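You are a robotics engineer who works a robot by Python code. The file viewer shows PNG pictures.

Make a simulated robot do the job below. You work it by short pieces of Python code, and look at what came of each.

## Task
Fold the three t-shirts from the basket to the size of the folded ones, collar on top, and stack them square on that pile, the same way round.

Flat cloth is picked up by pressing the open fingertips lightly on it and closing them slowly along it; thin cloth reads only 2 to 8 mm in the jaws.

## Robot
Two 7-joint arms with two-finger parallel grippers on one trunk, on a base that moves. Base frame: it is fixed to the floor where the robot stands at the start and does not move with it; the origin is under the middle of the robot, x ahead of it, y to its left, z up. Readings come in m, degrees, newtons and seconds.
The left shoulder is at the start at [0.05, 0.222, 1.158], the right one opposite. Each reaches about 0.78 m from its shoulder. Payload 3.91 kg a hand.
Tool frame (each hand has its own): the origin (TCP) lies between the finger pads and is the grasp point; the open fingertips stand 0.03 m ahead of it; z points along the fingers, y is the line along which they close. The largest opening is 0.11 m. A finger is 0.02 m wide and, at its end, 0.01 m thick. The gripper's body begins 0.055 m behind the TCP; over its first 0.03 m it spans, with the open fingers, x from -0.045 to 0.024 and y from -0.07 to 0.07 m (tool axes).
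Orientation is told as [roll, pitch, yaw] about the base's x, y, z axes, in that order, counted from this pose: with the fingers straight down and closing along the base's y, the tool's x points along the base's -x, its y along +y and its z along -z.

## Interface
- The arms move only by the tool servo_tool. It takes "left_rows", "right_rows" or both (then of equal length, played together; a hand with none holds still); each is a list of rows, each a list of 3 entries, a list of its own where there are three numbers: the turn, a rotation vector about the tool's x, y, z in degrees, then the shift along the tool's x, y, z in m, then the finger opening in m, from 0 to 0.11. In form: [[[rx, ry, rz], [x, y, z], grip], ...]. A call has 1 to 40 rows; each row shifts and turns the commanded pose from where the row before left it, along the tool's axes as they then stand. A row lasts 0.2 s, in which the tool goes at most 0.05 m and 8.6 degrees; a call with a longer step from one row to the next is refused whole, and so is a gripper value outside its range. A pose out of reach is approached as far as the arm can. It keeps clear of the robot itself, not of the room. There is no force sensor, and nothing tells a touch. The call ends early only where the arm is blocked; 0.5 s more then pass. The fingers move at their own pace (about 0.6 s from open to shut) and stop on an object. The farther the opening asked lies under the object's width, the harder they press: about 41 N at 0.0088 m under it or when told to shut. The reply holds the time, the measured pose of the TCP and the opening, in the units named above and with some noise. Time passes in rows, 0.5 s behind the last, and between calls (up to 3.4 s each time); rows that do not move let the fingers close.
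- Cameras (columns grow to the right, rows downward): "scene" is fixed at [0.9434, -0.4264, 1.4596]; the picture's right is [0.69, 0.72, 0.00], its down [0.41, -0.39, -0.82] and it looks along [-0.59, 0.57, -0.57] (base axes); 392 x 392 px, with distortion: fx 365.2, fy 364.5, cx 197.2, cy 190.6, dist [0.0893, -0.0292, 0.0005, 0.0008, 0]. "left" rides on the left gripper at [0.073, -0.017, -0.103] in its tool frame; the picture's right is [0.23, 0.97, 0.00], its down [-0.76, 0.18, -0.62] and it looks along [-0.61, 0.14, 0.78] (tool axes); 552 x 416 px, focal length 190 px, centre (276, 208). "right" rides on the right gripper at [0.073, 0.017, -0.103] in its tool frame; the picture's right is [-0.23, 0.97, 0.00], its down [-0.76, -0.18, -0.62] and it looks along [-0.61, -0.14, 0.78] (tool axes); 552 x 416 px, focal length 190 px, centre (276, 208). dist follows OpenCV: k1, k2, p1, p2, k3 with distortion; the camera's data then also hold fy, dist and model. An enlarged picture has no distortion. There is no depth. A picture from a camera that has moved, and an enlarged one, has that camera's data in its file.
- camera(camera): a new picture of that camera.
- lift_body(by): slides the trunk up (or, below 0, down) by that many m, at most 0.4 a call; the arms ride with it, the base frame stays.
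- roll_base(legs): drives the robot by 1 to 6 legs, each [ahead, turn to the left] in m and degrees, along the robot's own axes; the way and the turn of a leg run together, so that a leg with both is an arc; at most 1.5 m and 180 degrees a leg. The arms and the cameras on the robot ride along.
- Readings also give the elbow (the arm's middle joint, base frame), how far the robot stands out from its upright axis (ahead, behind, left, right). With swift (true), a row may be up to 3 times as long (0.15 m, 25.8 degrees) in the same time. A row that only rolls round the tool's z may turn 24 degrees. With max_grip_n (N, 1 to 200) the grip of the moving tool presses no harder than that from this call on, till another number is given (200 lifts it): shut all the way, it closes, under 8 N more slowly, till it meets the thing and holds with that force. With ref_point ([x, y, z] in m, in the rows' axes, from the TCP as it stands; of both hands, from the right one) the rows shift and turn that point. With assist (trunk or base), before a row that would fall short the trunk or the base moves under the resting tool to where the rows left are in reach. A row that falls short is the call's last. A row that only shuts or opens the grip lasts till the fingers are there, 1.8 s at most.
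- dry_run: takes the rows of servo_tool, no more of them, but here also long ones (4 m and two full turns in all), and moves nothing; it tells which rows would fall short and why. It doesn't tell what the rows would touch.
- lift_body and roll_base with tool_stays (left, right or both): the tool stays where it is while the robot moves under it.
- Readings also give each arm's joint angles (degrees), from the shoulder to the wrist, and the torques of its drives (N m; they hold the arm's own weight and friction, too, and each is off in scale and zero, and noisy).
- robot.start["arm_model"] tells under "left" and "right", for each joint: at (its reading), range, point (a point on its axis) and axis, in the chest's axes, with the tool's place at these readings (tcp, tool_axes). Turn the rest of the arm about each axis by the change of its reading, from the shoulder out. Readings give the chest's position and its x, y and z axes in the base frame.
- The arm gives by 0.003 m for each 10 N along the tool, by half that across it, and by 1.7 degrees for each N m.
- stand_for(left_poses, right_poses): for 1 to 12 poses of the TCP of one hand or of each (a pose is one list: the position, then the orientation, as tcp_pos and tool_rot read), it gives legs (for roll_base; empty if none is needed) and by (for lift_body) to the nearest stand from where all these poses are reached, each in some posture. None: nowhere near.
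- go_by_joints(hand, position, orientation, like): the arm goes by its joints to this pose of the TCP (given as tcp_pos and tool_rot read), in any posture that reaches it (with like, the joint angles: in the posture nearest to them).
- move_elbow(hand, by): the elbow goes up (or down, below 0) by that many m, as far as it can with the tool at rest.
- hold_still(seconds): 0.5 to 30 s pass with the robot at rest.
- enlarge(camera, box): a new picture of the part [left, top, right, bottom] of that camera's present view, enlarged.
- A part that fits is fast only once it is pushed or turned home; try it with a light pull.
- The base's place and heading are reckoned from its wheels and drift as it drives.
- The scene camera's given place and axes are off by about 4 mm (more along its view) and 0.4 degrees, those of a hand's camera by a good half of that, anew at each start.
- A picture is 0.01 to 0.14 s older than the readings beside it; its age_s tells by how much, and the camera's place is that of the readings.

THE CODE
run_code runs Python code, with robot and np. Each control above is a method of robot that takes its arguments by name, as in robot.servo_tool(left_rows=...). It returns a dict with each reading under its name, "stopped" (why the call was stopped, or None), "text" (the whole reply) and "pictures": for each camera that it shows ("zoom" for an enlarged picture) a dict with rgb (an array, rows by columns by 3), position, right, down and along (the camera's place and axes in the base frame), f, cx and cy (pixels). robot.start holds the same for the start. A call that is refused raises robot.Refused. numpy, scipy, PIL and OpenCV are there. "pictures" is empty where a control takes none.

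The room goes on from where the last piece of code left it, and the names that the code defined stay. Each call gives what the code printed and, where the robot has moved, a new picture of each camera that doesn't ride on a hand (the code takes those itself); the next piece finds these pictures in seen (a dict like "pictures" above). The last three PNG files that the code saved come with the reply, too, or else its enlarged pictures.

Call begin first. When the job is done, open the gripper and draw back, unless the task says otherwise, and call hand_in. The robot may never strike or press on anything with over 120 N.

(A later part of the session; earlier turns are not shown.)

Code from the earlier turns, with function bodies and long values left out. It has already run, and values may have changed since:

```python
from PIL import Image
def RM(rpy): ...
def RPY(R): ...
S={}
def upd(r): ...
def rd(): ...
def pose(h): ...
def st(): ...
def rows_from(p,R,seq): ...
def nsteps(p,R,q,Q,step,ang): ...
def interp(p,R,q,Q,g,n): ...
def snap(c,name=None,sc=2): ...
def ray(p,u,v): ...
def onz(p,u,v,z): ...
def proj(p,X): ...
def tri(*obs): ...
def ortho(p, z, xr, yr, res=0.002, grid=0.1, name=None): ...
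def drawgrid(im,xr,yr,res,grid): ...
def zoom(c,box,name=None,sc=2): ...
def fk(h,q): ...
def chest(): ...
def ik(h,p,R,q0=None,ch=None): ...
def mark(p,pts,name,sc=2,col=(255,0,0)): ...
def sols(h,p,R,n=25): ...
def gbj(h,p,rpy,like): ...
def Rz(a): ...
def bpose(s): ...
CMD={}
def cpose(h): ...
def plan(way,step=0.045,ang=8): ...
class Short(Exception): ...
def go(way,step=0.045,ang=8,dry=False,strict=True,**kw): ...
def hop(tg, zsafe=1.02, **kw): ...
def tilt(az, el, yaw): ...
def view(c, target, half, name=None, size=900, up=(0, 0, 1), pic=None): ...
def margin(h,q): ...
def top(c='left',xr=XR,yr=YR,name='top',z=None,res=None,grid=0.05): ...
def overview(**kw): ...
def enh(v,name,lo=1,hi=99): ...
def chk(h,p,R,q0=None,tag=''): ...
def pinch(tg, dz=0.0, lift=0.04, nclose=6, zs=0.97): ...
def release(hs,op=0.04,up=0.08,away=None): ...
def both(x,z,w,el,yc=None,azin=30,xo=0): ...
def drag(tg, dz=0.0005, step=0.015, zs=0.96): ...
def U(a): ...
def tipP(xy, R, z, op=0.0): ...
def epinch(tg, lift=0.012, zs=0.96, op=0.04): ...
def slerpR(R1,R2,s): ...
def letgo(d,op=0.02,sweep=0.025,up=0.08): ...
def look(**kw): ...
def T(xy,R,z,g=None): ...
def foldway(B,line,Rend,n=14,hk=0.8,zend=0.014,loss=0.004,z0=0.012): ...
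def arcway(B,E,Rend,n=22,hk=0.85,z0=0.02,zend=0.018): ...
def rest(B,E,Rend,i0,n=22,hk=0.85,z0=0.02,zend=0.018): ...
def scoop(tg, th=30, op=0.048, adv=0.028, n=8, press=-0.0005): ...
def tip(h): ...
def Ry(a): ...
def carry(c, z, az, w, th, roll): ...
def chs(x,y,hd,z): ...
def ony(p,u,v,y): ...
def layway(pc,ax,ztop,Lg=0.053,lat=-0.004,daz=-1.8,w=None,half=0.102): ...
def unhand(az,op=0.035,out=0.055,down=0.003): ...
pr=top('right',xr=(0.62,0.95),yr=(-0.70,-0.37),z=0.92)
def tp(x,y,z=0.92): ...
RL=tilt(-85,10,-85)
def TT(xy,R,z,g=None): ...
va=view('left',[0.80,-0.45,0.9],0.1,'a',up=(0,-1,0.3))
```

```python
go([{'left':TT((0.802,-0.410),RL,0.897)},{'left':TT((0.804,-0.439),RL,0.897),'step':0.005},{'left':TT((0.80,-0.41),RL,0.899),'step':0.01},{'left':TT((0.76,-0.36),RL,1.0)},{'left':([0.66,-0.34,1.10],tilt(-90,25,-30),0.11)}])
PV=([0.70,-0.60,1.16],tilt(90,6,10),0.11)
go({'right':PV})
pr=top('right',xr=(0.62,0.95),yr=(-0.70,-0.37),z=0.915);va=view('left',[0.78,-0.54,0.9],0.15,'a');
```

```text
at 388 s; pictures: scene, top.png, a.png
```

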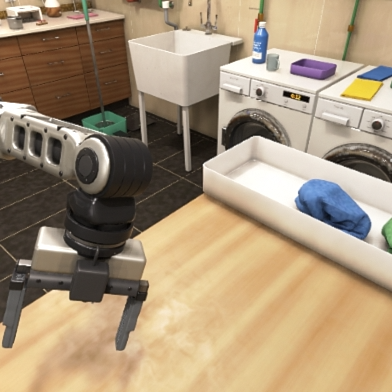

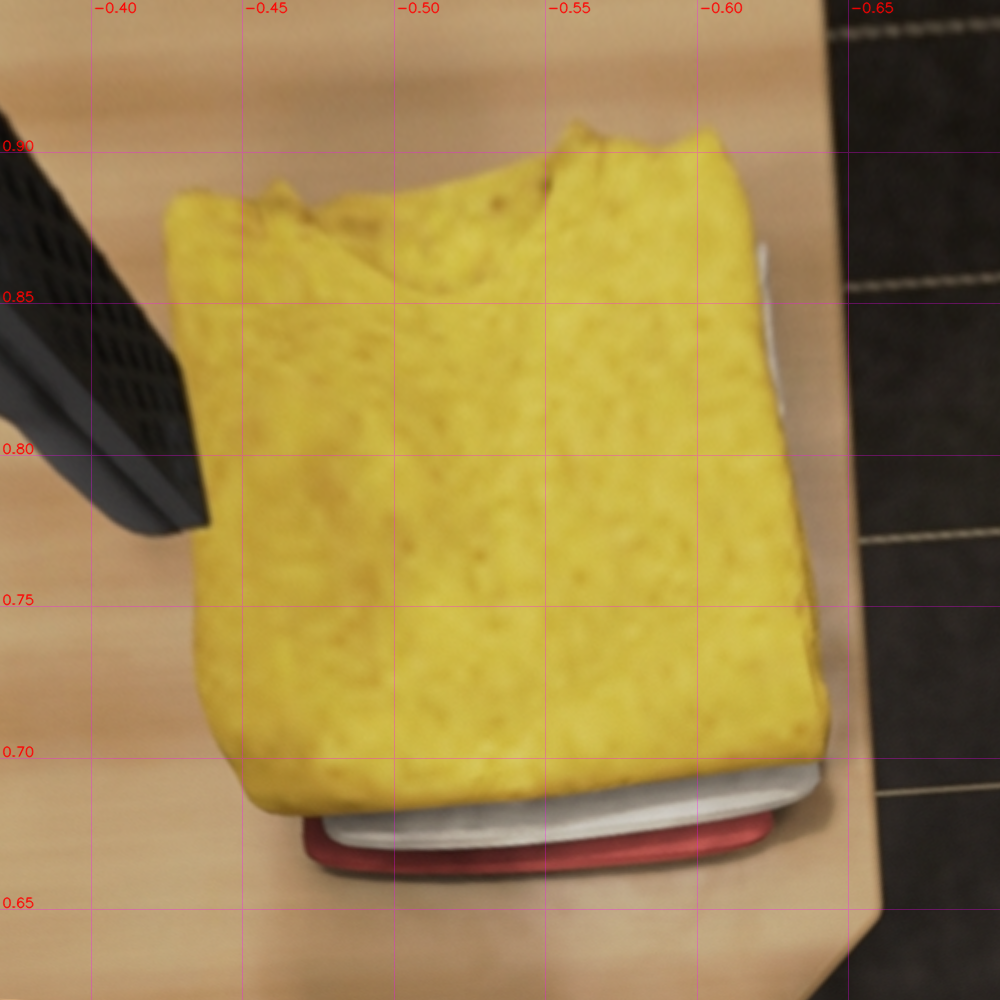

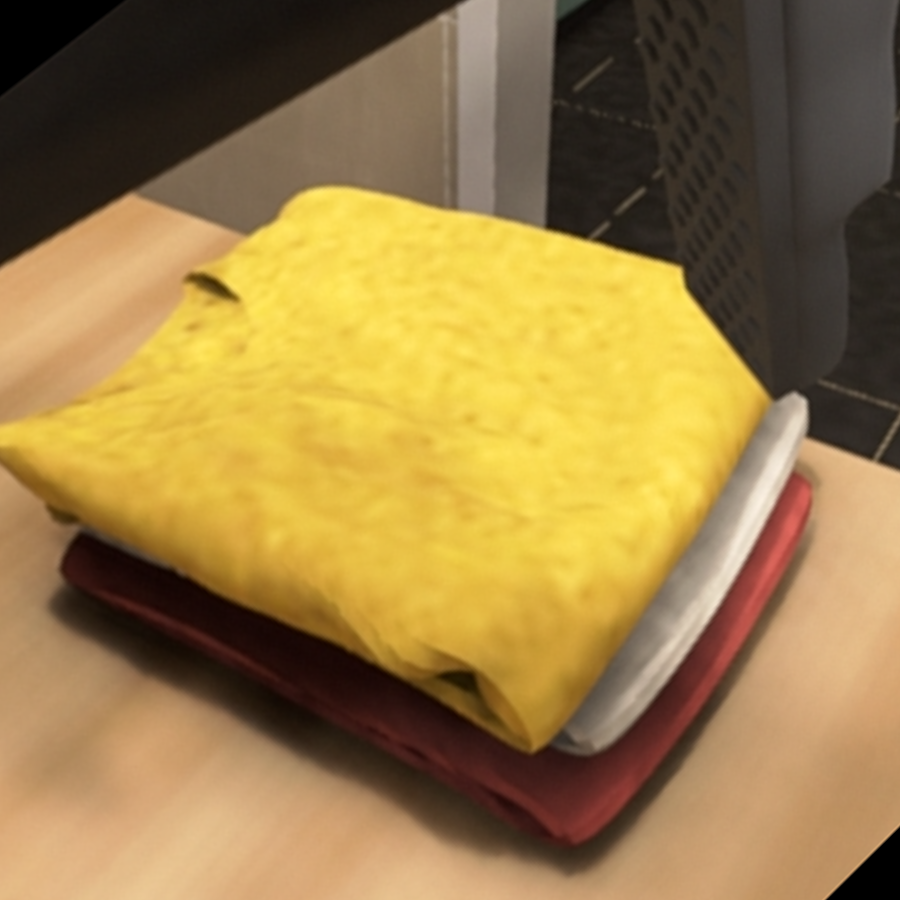

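```python
def rf(x,y,z):
    c,C=chest(); return np.array([c[0],c[1],0])+C@[x,y,z]
def hd(): C=chest()[1]; return np.degrees(np.arctan2(C[1,0],C[0,0]))
def travel_pose():
    go({'right':(rf(0.40,0.0,1.15),[0,0,hd()+15],0.11)})
    go({'left':(rf(0.40,0.22,1.15),[0,0,hd()-10],0.11),'right':(rf(0.42,-0.15,1.15),[0,0,hd()+15],0.11)})
def drive_to(x,y,h,back=False):
    c=chest()[0]; d=np.array([x,y])-c[:2]; a=np.degrees(np.arctan2(d[1],d[0]))+(180 if back else 0)
    wr=lambda a:(a+180)%360-180
    legs=[[0,float(wr(a-hd()))],[float(np.linalg.norm(d)*(-1 if back else 1)),0]]+([[0,float(wr(h-a))]] if h is not None else [])
    r=upd(robot.roll_base(legs=legs)); CMD.clear()
    if r['stopped']: print('STOPPED',r['stopped']); raise Short()
travel_pose(); st(); print(S['stands out'])
upd(robot.roll_base(legs=[[-0.135,0]])); CMD.clear()
drive_to(-0.02,-0.135,3.5,back=True); upd(robot.roll_base(legs=[[0.18,0]])); st()
```

```text
t 391.8 base [0.3812, -0.8295, 5.1] chest [0.3827, -0.8281, 1.2396] stopped None
  left [0.7605, -0.5745, 1.1519] [0.0, -0.3, -5.3] 0.11 J [109.1, 54.1, -93.3, 111.7, 104.8, -97.0, 47.9] elb [0.5723, -0.3593, 1.2987]
  right [0.8142, -0.9372, 1.1497] [0.1, 0.1, 20.1] 0.1102 J [101.0, 40.0, -84.8, 104.4, 101.5, -99.7, 50.7] elb [0.7043, -1.1965, 1.2868]
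[0.468, 0.293, 0.514, 0.46]
t 405.7 base [0.1986, -0.1255, 0.1] chest [0.2017, -0.1259, 1.2389] stopped None
  left [0.5989, 0.0947, 1.1516] [-0.1, -0.2, -10.1] 0.11 J [109.0, 54.2, -93.1, 111.7, 104.7, -97.1, 47.8] elb [0.4302, 0.328, 1.2984]
  right [0.6223, -0.2737, 1.1494] [0.0, 0.1, 15.1] 0.1102 J [101.0, 40.0, -84.6, 104.3, 101.5, -99.8, 50.7] elb [0.4852, -0.5217, 1.2858]
at 406 s; pictures: scene
```

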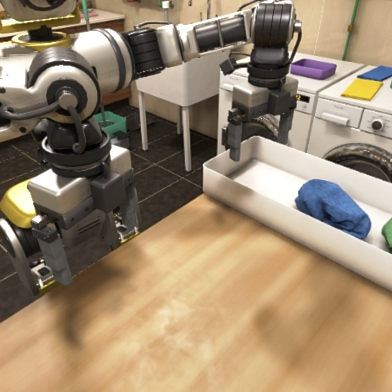

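```python
upd(robot.lift_body(by=-0.065))
go({'right':([0.58,-0.22,1.0],[0,0,15],0.06),'left':([0.60,0.30,1.10],tilt(0,0,0),0.11)}); st()
zs=zoom('scene',[0,0,392,392]);mark(zs,[pose(h)[0]+pose(h)[1]@[0,s*(S[h+'_grip_width']/2+0.005),0.03] for h in('left','right') for s in(1,-1)],'z1',3)
pl=top('left',xr=(0.5,0.8),yr=(0.17,0.47),z=0.89);va=view('scene',[0.65,0.32,0.89],0.13,'a')
```

```text
t 408.5 base [0.1991, -0.1255, 0.1] chest [0.2013, -0.126, 1.177] stopped None
  left [0.5988, 0.3004, 1.0995] [-0.2, 0.1, -0.2] 0.11 J [107.6, 76.6, -89.6, 96.9, 96.5, -106.9, 21.0] elb [0.3355, 0.385, 1.2014]
  right [0.578, -0.22, 1.0008] [0.0, 0.1, 15.1] 0.0601 J [92.0, 34.5, -89.5, 114.3, 92.3, -90.8, 64.9] elb [0.5097, -0.501, 1.185]
at 408 s; pictures: scene, z1.png, top.png, a.png
```

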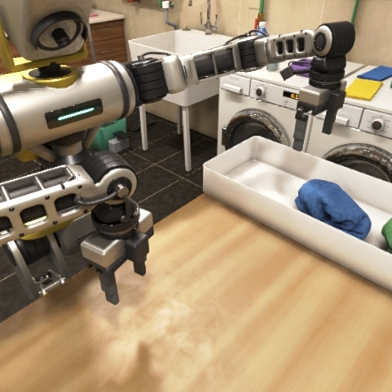

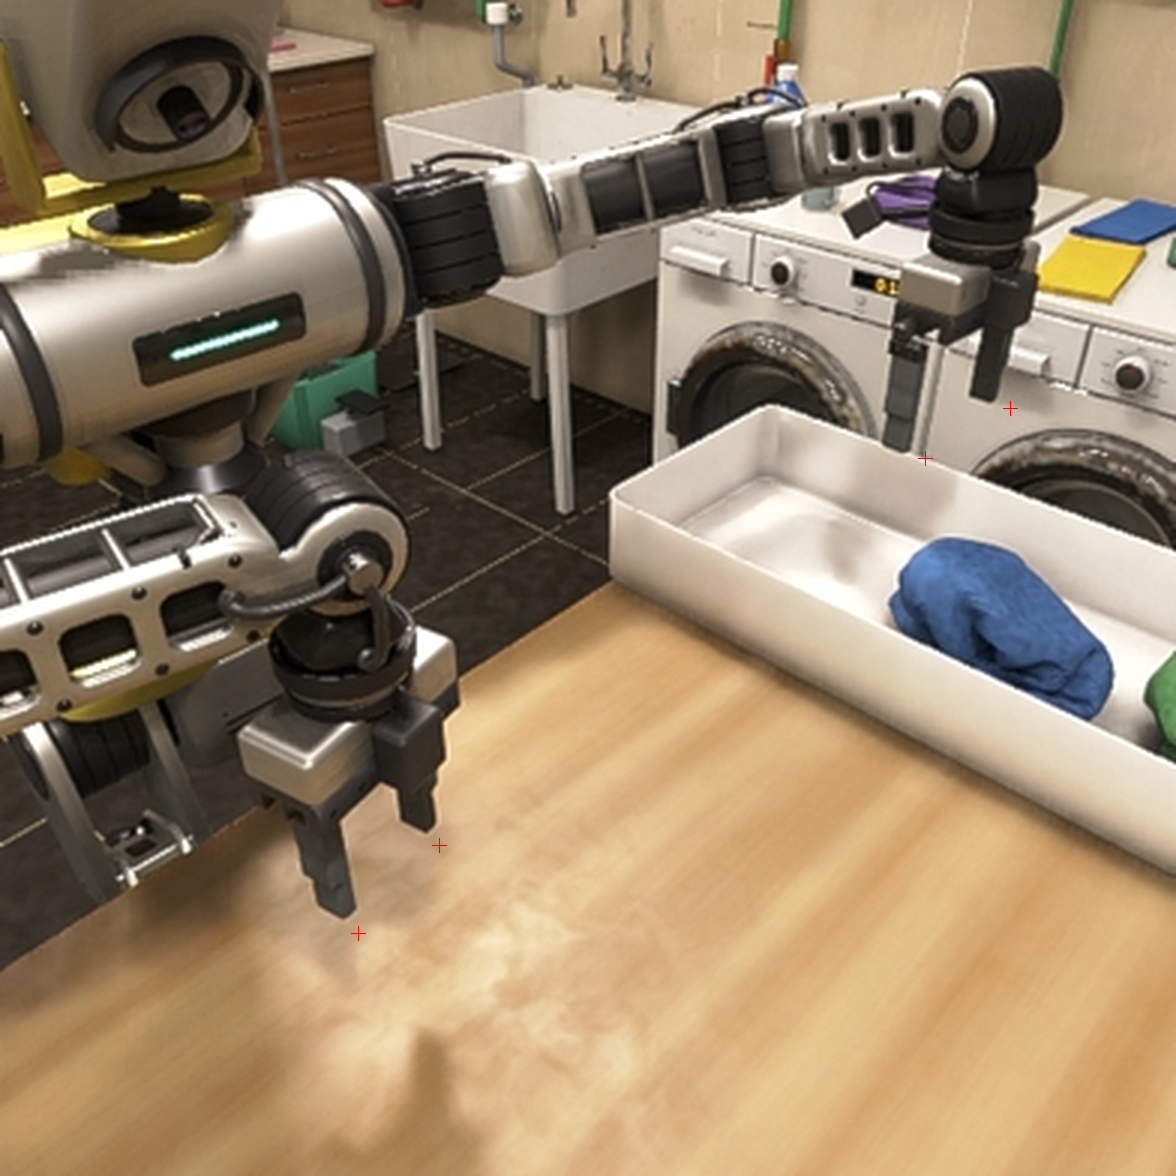

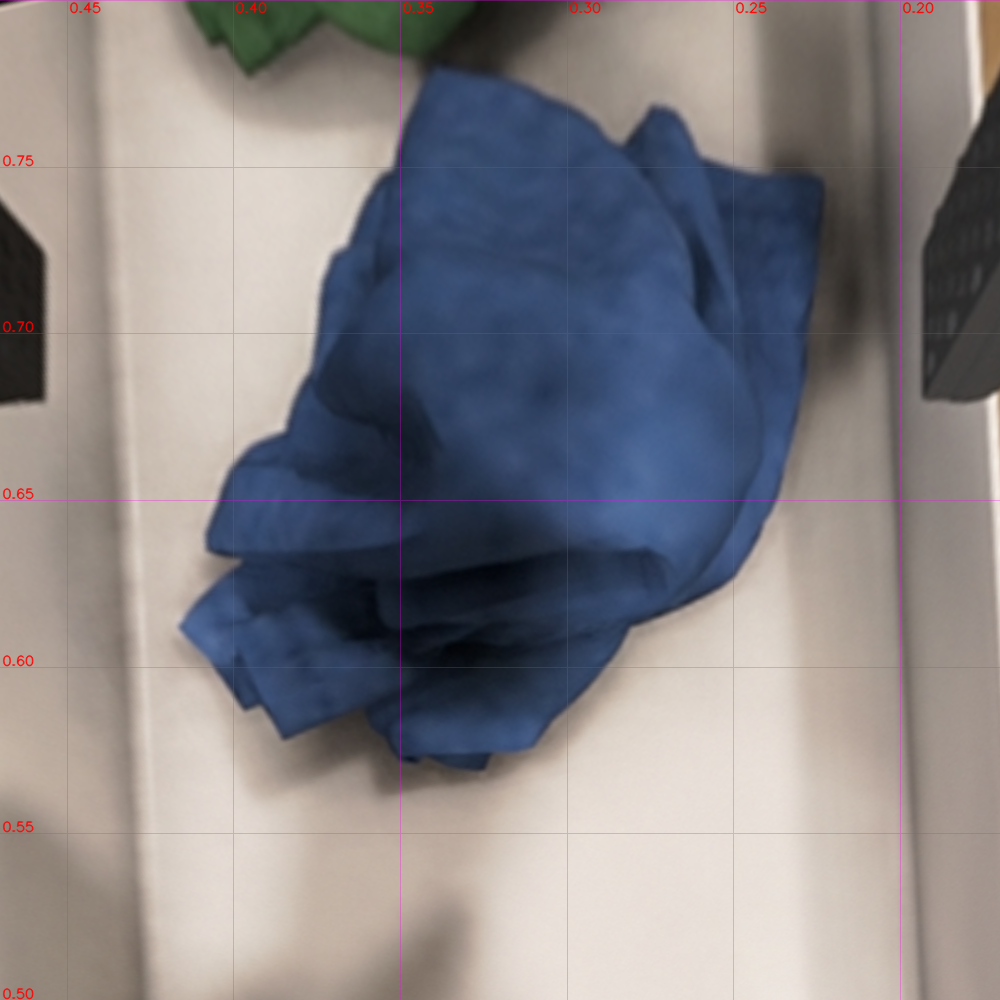

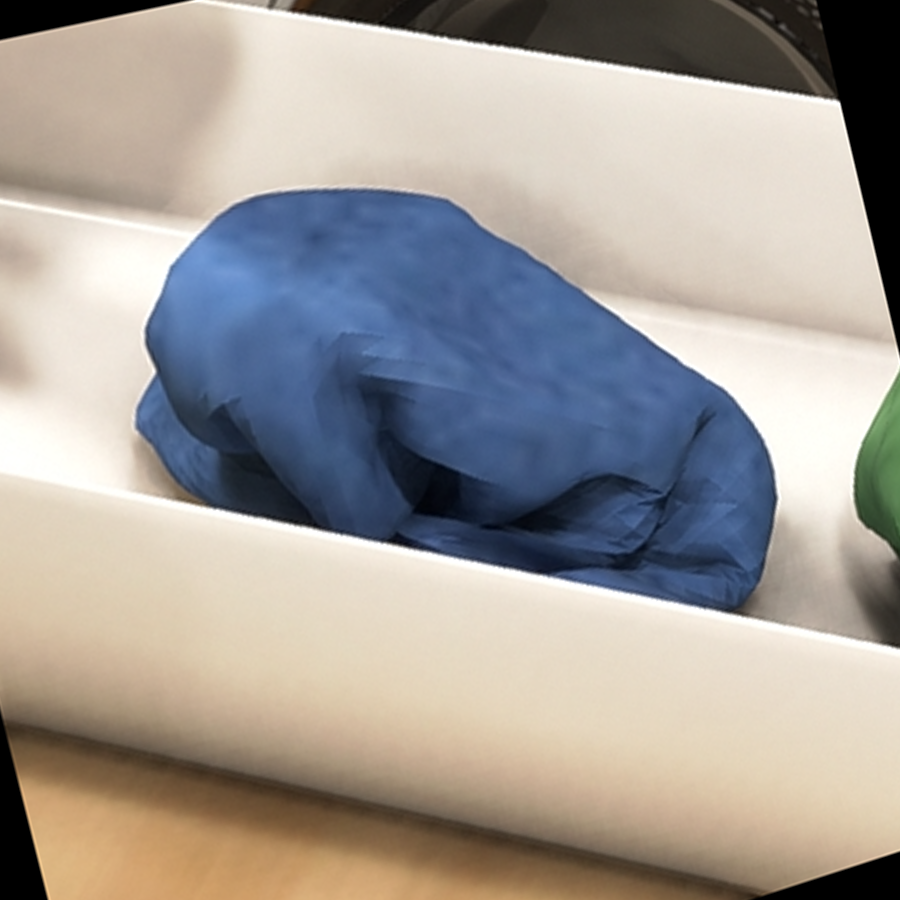

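```python
DR=[np.eye(3),np.zeros(3)]  # true -> odometry
def fixcam(p):
    q=dict(p); q['position']=DR[0]@p['position']+DR[1]
    for k in('right','down','along'): q[k]=DR[0]@p[k]
    return q
def zoom(c,box,name=None,sc=2,raw=False):
    r=upd(robot.enlarge(camera=c,box=[int(b) for b in box])); p=r['pictures']['zoom']
    if c=='scene' and not raw: p=fixcam(p)
    if name:
        im=Image.fromarray(p['rgb']); im.resize((im.width*sc,im.height*sc),Image.LANCZOS).save(name+'.png')
    return p
def tips(): return [pose(h)[0]+pose(h)[1]@[0,s*(S[h+'_grip_width']/2+0.004),0.03] for h in('left','right') for s in(1,-1)]
def fitdrift(zraw,px,sc=3):
    O=np.array(tips()); Tt=np.array([onz(zraw,(u+0.5)/sc-0.5,(v+0.5)/sc-0.5,o[2]) for (u,v),o in zip(px,O)])
    a=Tt[:,:2]-Tt[:,:2].mean(0); b=O[:,:2]-O[:,:2].mean(0)
    th=np.degrees(np.arctan2((a[:,0]*b[:,1]-a[:,1]*b[:,0]).sum(),(a*b).sum()))
    DR[0]=Rz(th); t=O.mean(0)-DR[0]@Tt.mean(0); t[2]=0; DR[1]=t
    print('theta',th,'t',t,'res',(O-(Tt@DR[0].T+t))[:,:2].round(4),'shift at work',DR[0]@[0.6,-0.13,0]+t-[0.6,-0.13,0])
fitdrift(zs,[(984,396),(898,448),(418,826),(336,911)])
vc=view('left',[0.6,0.36,0.88],0.07,'c',up=(1,0,0));vb=view('left',[0.72,0.25,0.88],0.07,'b',up=(1,0,0))
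```

```text
theta -0.44412323373298696 t [0.0214 0.0037 0.    ] res [[ 0.0006 -0.0043]
 [-0.0007  0.0025]
 [ 0.0001 -0.0003]
 [ 0.0001  0.002 ]] shift at work [ 0.0204 -0.0009  0.    ]
at 408 s; pictures: c.png, b.png
```

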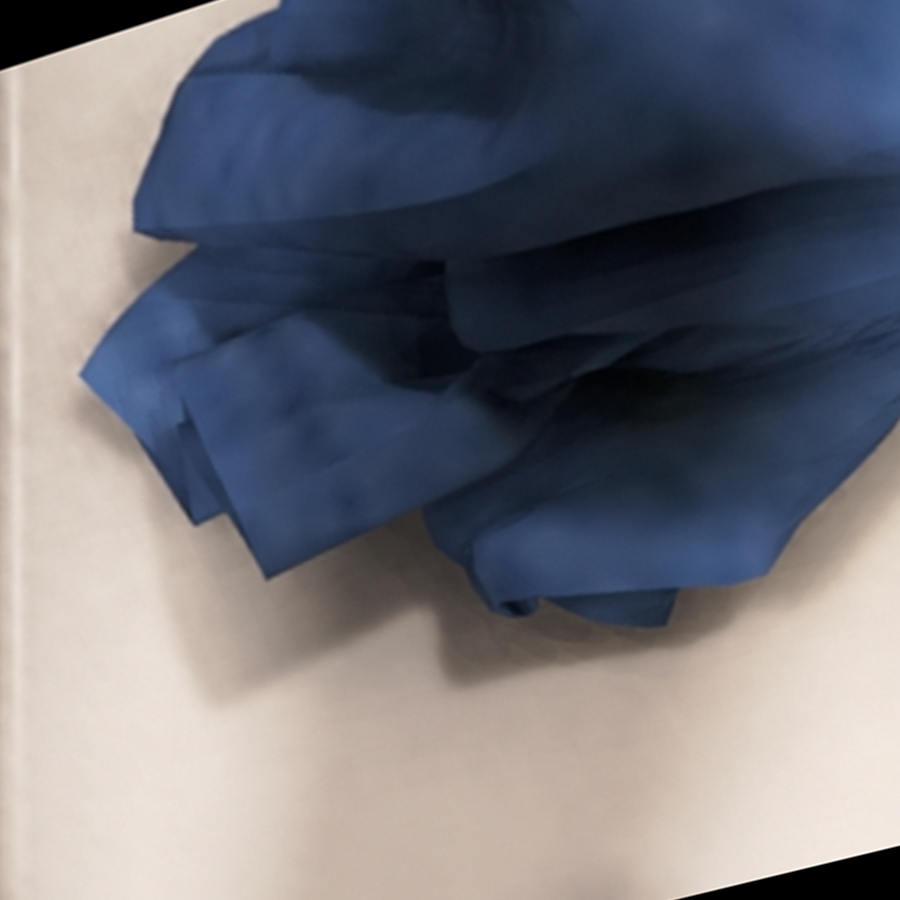

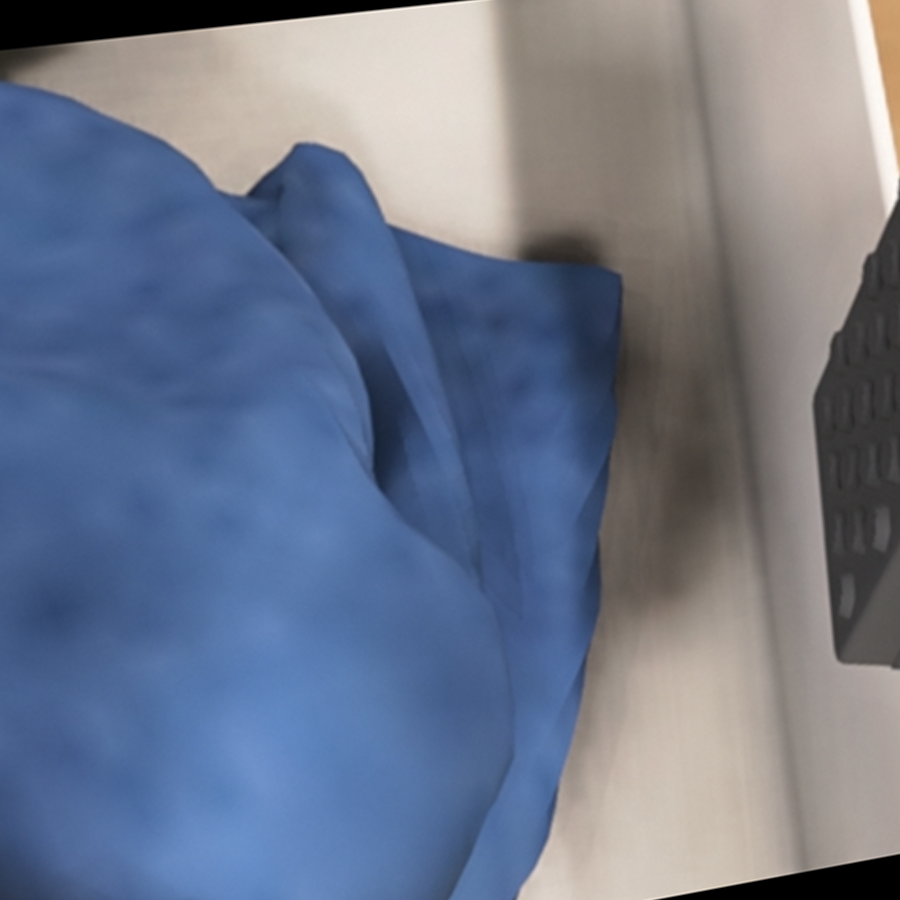

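```python
go({'right':([0.56,-0.48,1.10],[0,0,30],0.11)})
PARKR=([0.56,-0.48,1.10],[0,0,30],0.11); PARKL=([0.55,0.25,1.10],[0,0,-20],0.11)
pinch({'left':(0.600,0.383,RM([0,0,-70]),0.05,0.009)},lift=0.06,zs=1.0)
view('scene',[0.6,0.36,0.93],0.13,'a')
go([{'left':([0.62,0.33,1.12],tilt(-50,15,-70))},{'left':([0.60,0.27,1.44],tilt(-50,70,-70))},{'left':([0.60,-0.02,1.44],tilt(-50,70,-70))}]); st()
upd(robot.hold_still(seconds=1.0))
zs=zoom('scene',[0,0,392,392],'z1',3)
```

```text
{'left': (0.0036, [0.6018, 0.3834, 0.9622])}
t 422.8 base [0.1991, -0.1255, 0.1] chest [0.2015, -0.1253, 1.1759] stopped None
  left [0.6009, -0.0171, 1.4423] [43.1, -61.8, -96.8] 0.0036 J [127.8, 50.0, -67.5, 100.1, 110.4, -64.4, -2.0] elb [0.4063, 0.3125, 1.3056]
  right [0.5605, -0.48, 1.1023] [0.2, 0.1, 29.8] 0.1097 J [99.9, 77.3, -78.0, 113.5, 101.2, -108.9, 8.6] elb [0.3395, -0.6347, 1.1952]
at 424 s; pictures: scene, a.png, z1.png
```

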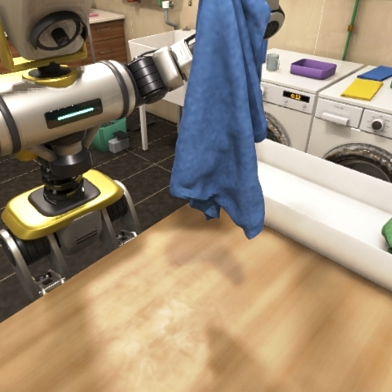

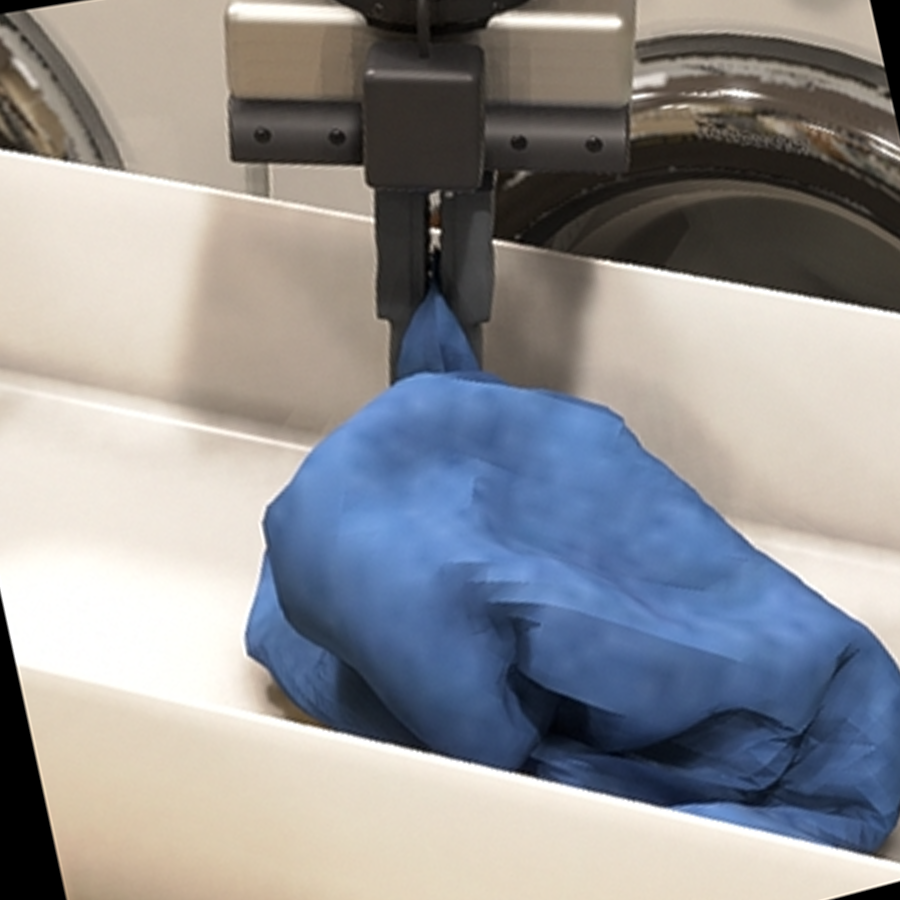

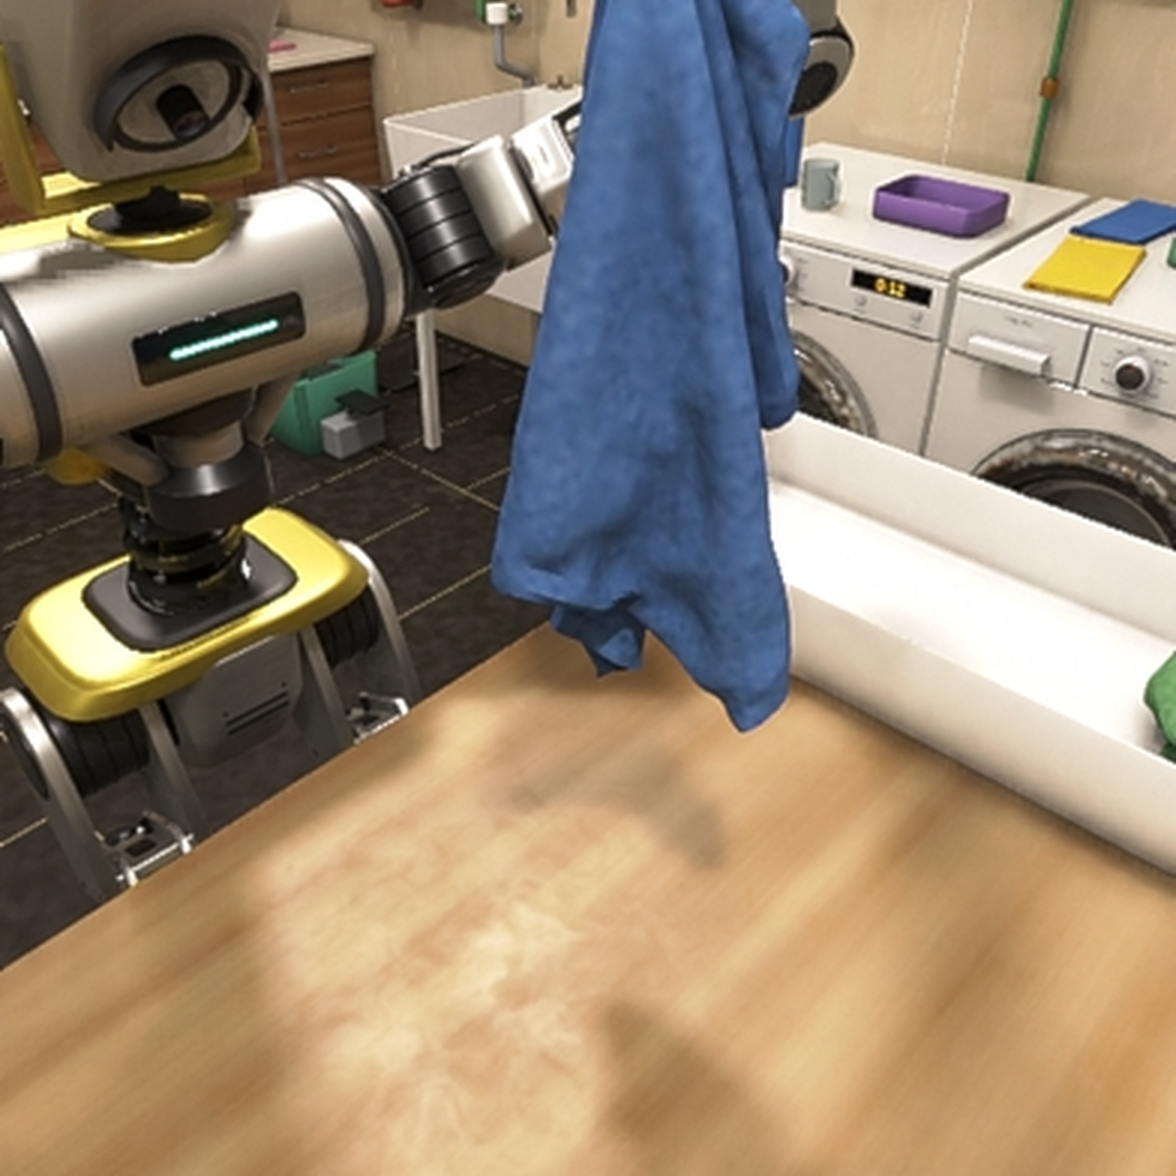

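```python
go({'right':([0.56,-0.36,1.20],tilt(85,75,85),0.11)})
va=view('right',[0.61,-0.04,1.2],0.26,'a'); zoom('left',[76,0,476,290],'left');
```

```text
at 431 s; pictures: scene, a.png, left.png
```

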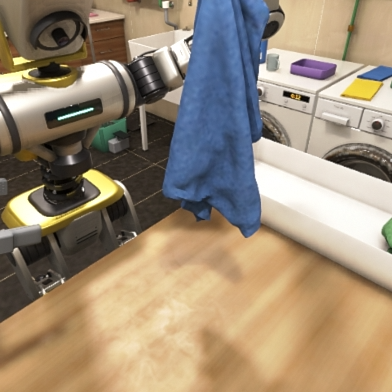

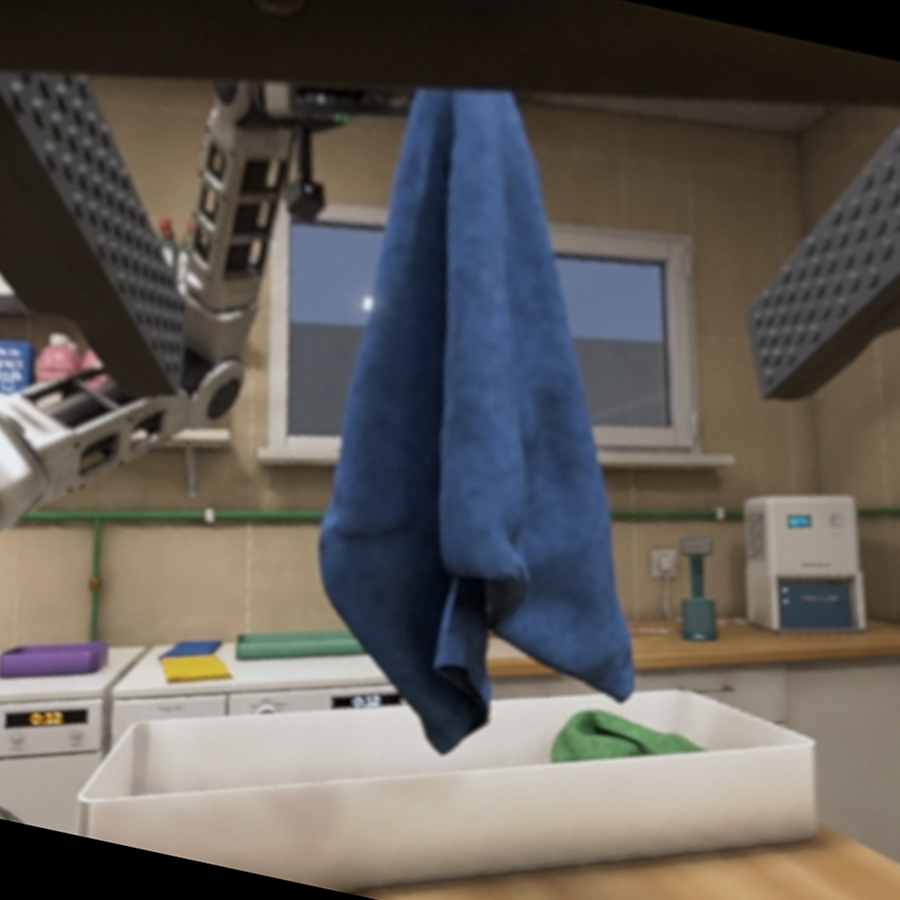

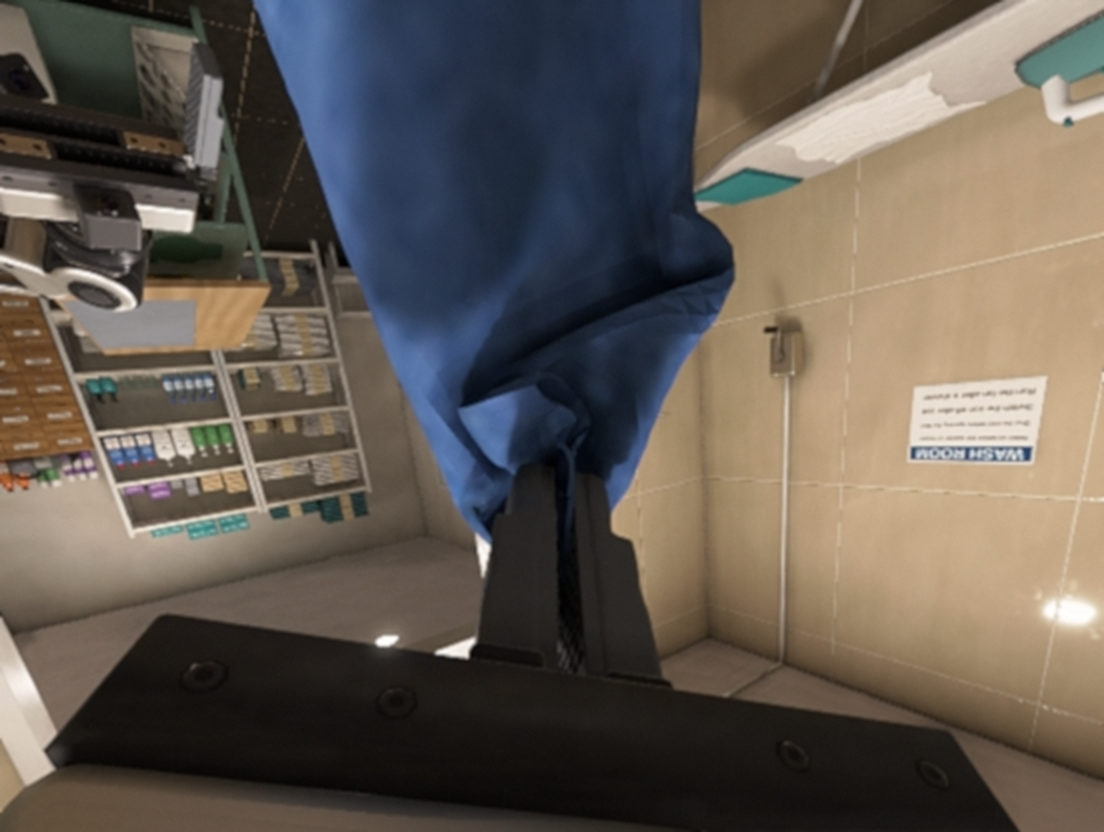

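```python
go({'right':PARKR})
w=[{'left':([0.74,-0.24,1.38],tilt(-40,70,-70))},{'left':([0.74,-0.24,1.29],tilt(-40,65,-70))},{'left':([0.58,-0.05,1.04],tilt(-40,35,-65))},{'left':([0.49,0.06,0.92],tilt(-40,5,-60))},{'left':([0.48,0.07,0.90],[0,0,-60])}]
go(w); release(['left'],op=0.06,up=0.1)
OV=([0.53,-0.12,1.28],tilt(0,3,-14),0.11)
pt=look(xr=(0.37,0.92),yr=(-0.40,0.15));va=view('scene',[0.64,-0.10,0.87],0.2,'a')
```

```text
at 444 s; pictures: scene, top.png, a.png
```

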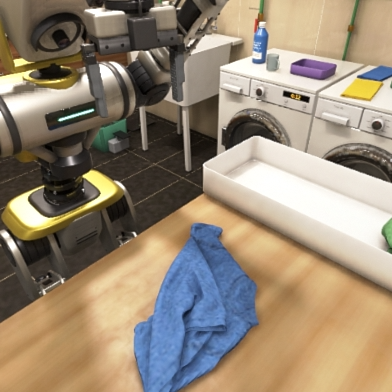

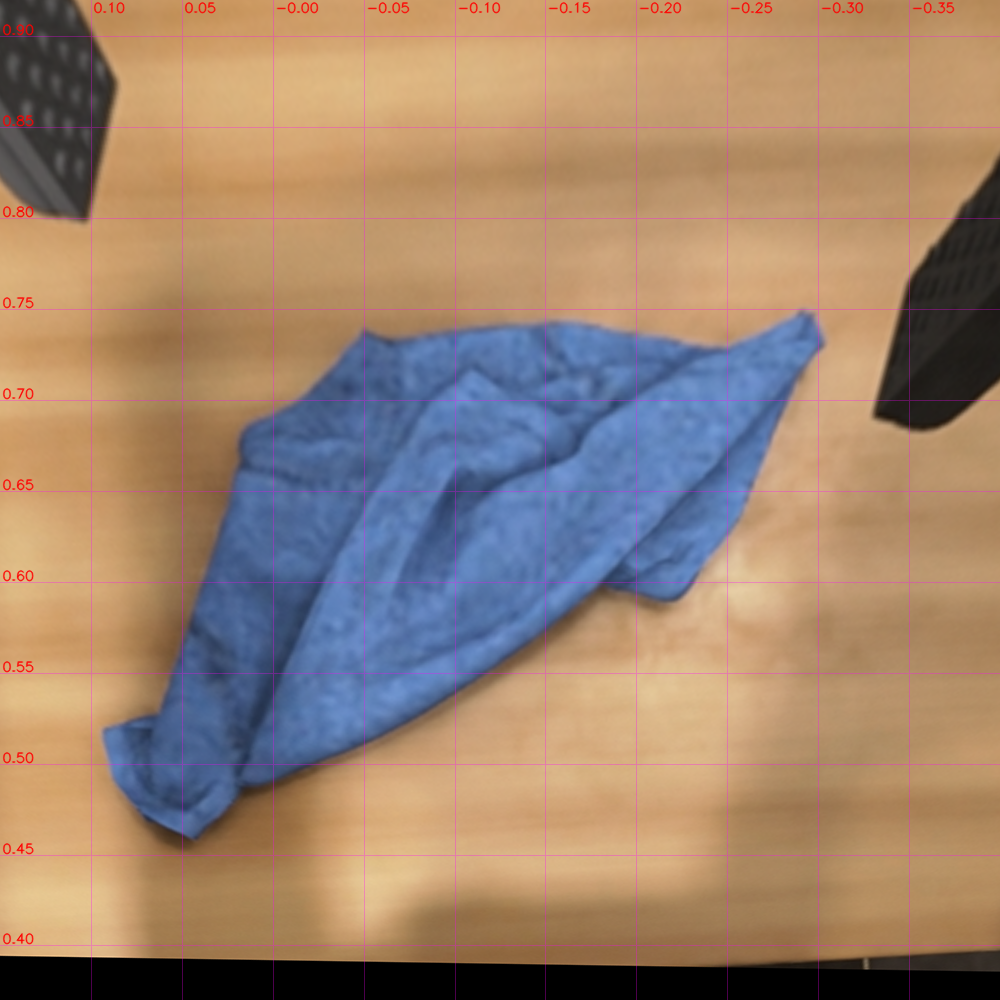

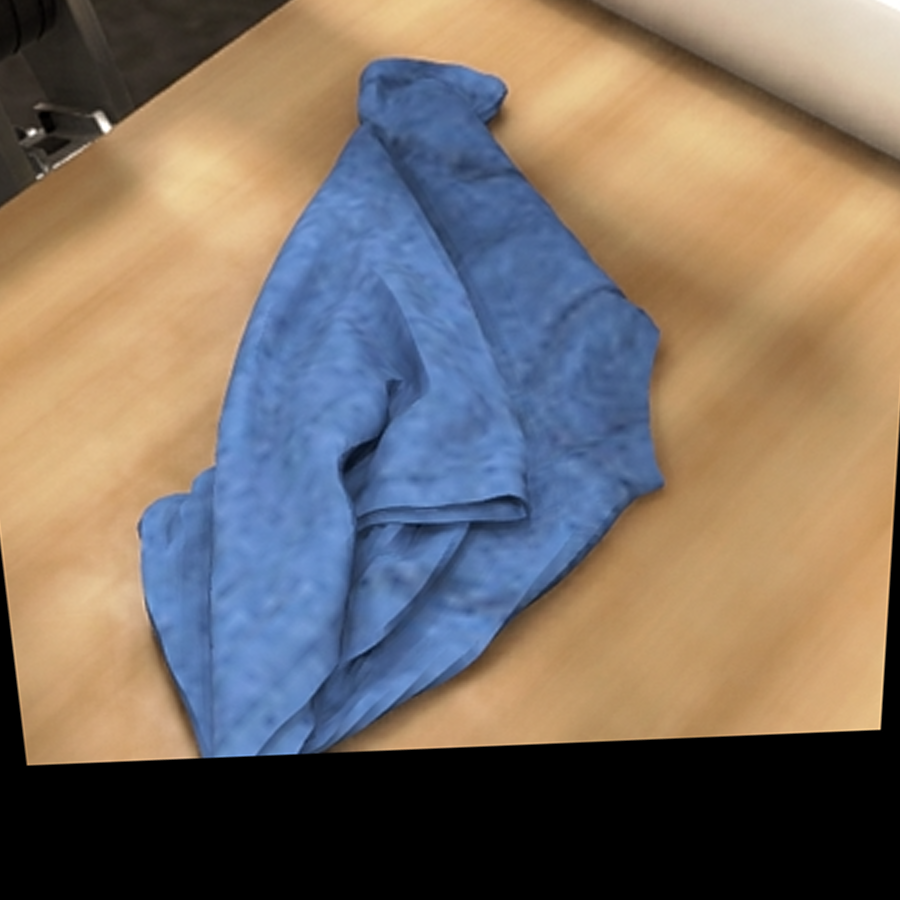

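```python
def bright(name,g=0.7):
    im=np.array(Image.open(name+'.png')).astype(float)/255; Image.fromarray((im**g*255).astype(np.uint8)).save(name+'.png')
pt=top('left',xr=(0.50,0.80),yr=(-0.2,0.10),z=0.868);va=view('scene',[0.73,-0.11,0.87],0.1,'a');vb=view('scene',[0.58,0.03,0.87],0.1,'b')
```

```text
at 444 s; pictures: top.png, a.png, b.png
```

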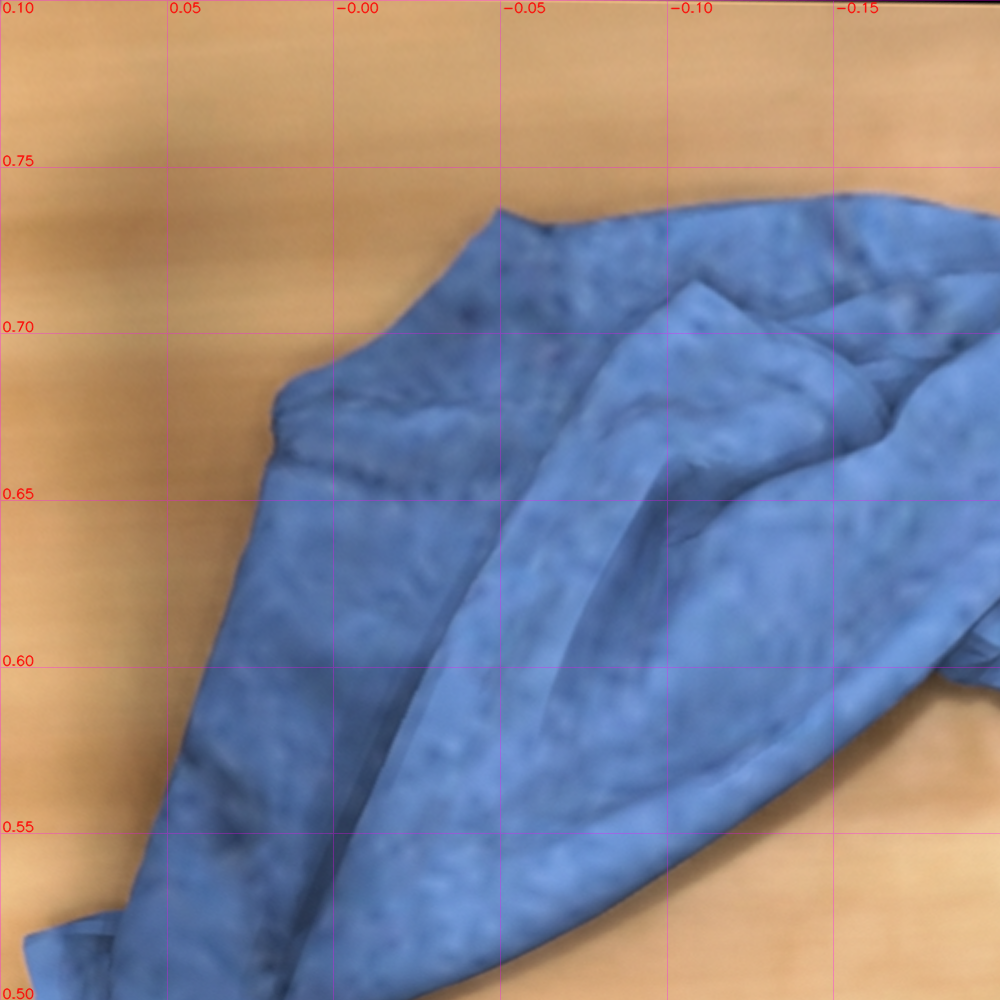

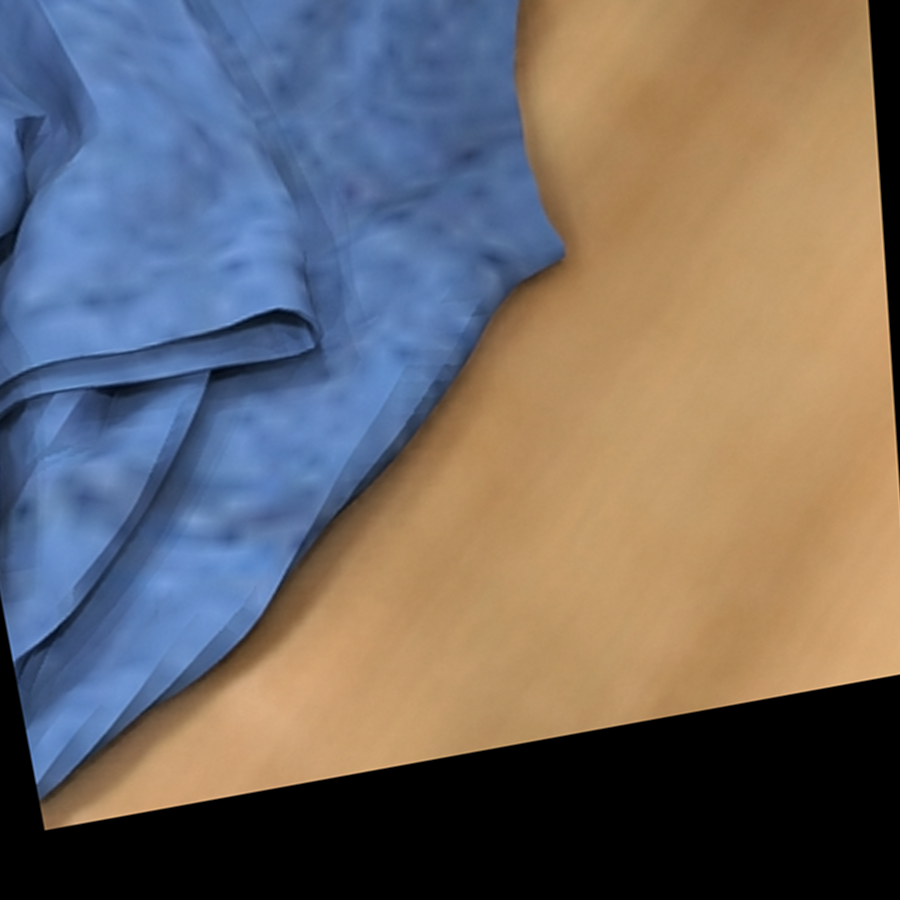

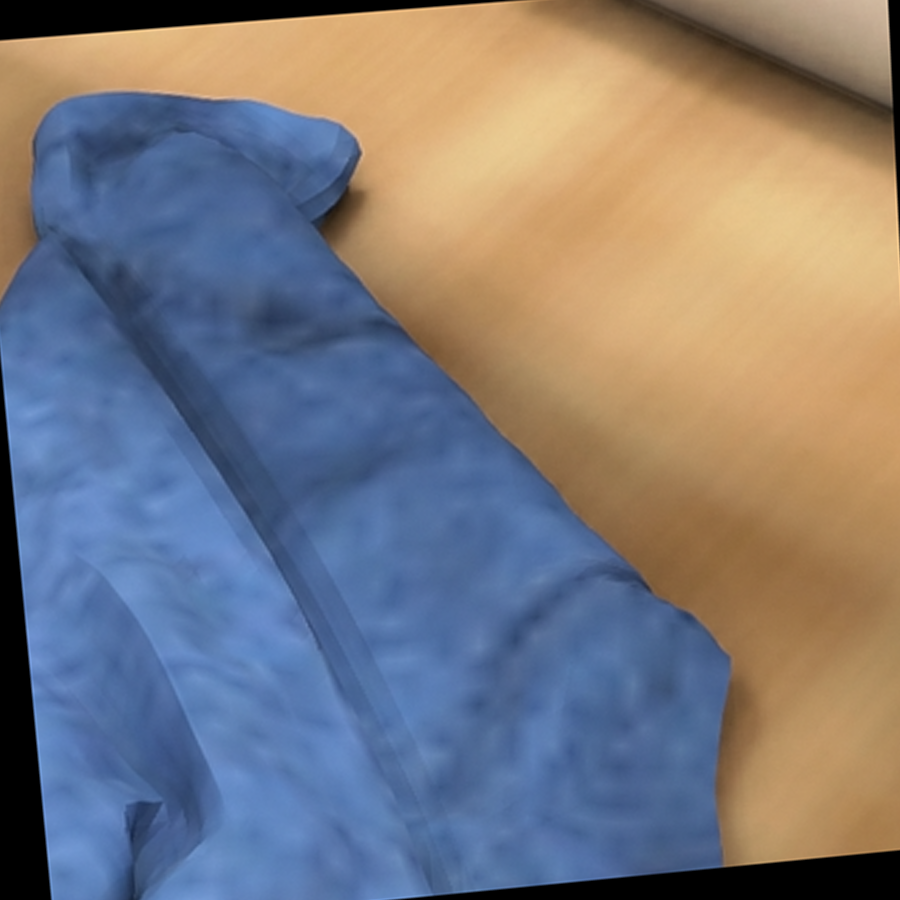

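```python
go({'left':([0.55,0.03,1.05],[0,0,-19],0.04)})
B=epinch({'left':((0.550,0.056),251,RM([0,0,-19]),0.026,0.0),'right':((0.741,-0.174),176,tilt(86,10,86),0.022,0.0)},lift=0.03,op=0.045)
W=0.30;YC=-0.125
go([{'left':([0.57,0.03,1.0],[0,0,-50]),'right':([0.68,-0.21,1.0],tilt(70,10,88))},both(0.62,1.12,0.285,15),both(0.62,1.34,W,50)],step=0.04);st()
view('scene',[0.62,-0.13,1.10],0.3,'a');
```

```text
{'left': 0.003, 'right': 0.0022}
t 456.6 base [0.2033, -0.1246, 0.1] chest [0.2007, -0.1249, 1.1749] stopped None
  left [0.6229, 0.0252, 1.3391] [45.7, -22.5, -99.5] 0.0034 J [137.5, 52.4, -87.3, 107.4, 105.4, -75.2, -26.6] elb [0.3887, 0.3214, 1.3206]
  right [0.619, -0.2783, 1.3388] [-46.0, -22.3, 99.7] 0.0022 J [111.9, 47.7, -53.7, 108.8, 92.7, -93.2, -23.7] elb [0.4473, -0.558, 1.2618]
at 457 s; pictures: scene, a.png
```

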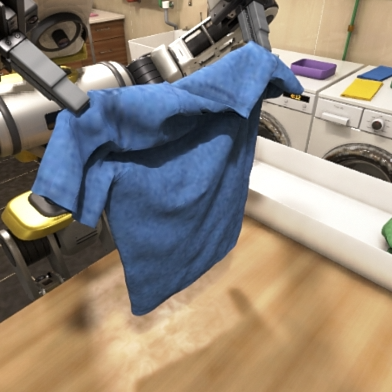

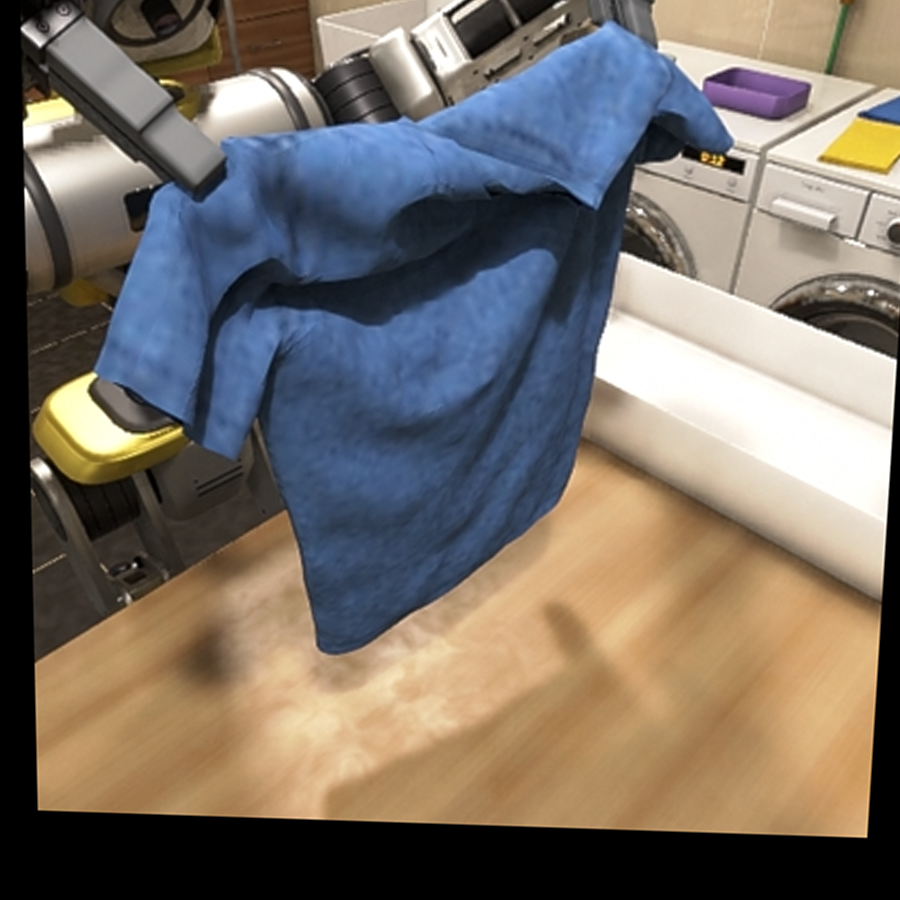

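```python
go([both(0.58,1.32,0.315,50,azin=95),both(0.58,1.32,0.328,50,azin=105)],step=0.02)
view('scene',[0.58,-0.13,1.14],0.27,'a');st()
```

```text
t 460.7 base [0.2033, -0.1246, 0.1] chest [0.2011, -0.1254, 1.1774] stopped None
  left [0.5783, 0.0394, 1.3205] [-17.2, -48.0, -82.4] 0.0034 J [120.5, 51.8, -82.0, 84.9, 152.8, -94.1, -35.0] elb [0.4233, 0.3171, 1.2829]
  right [0.5801, -0.288, 1.3207] [17.2, -48.0, 82.1] 0.0022 J [98.5, 44.8, -47.0, 85.2, 137.0, -103.6, -20.7] elb [0.4674, -0.5435, 1.2225]
at 461 s; pictures: scene, a.png
```

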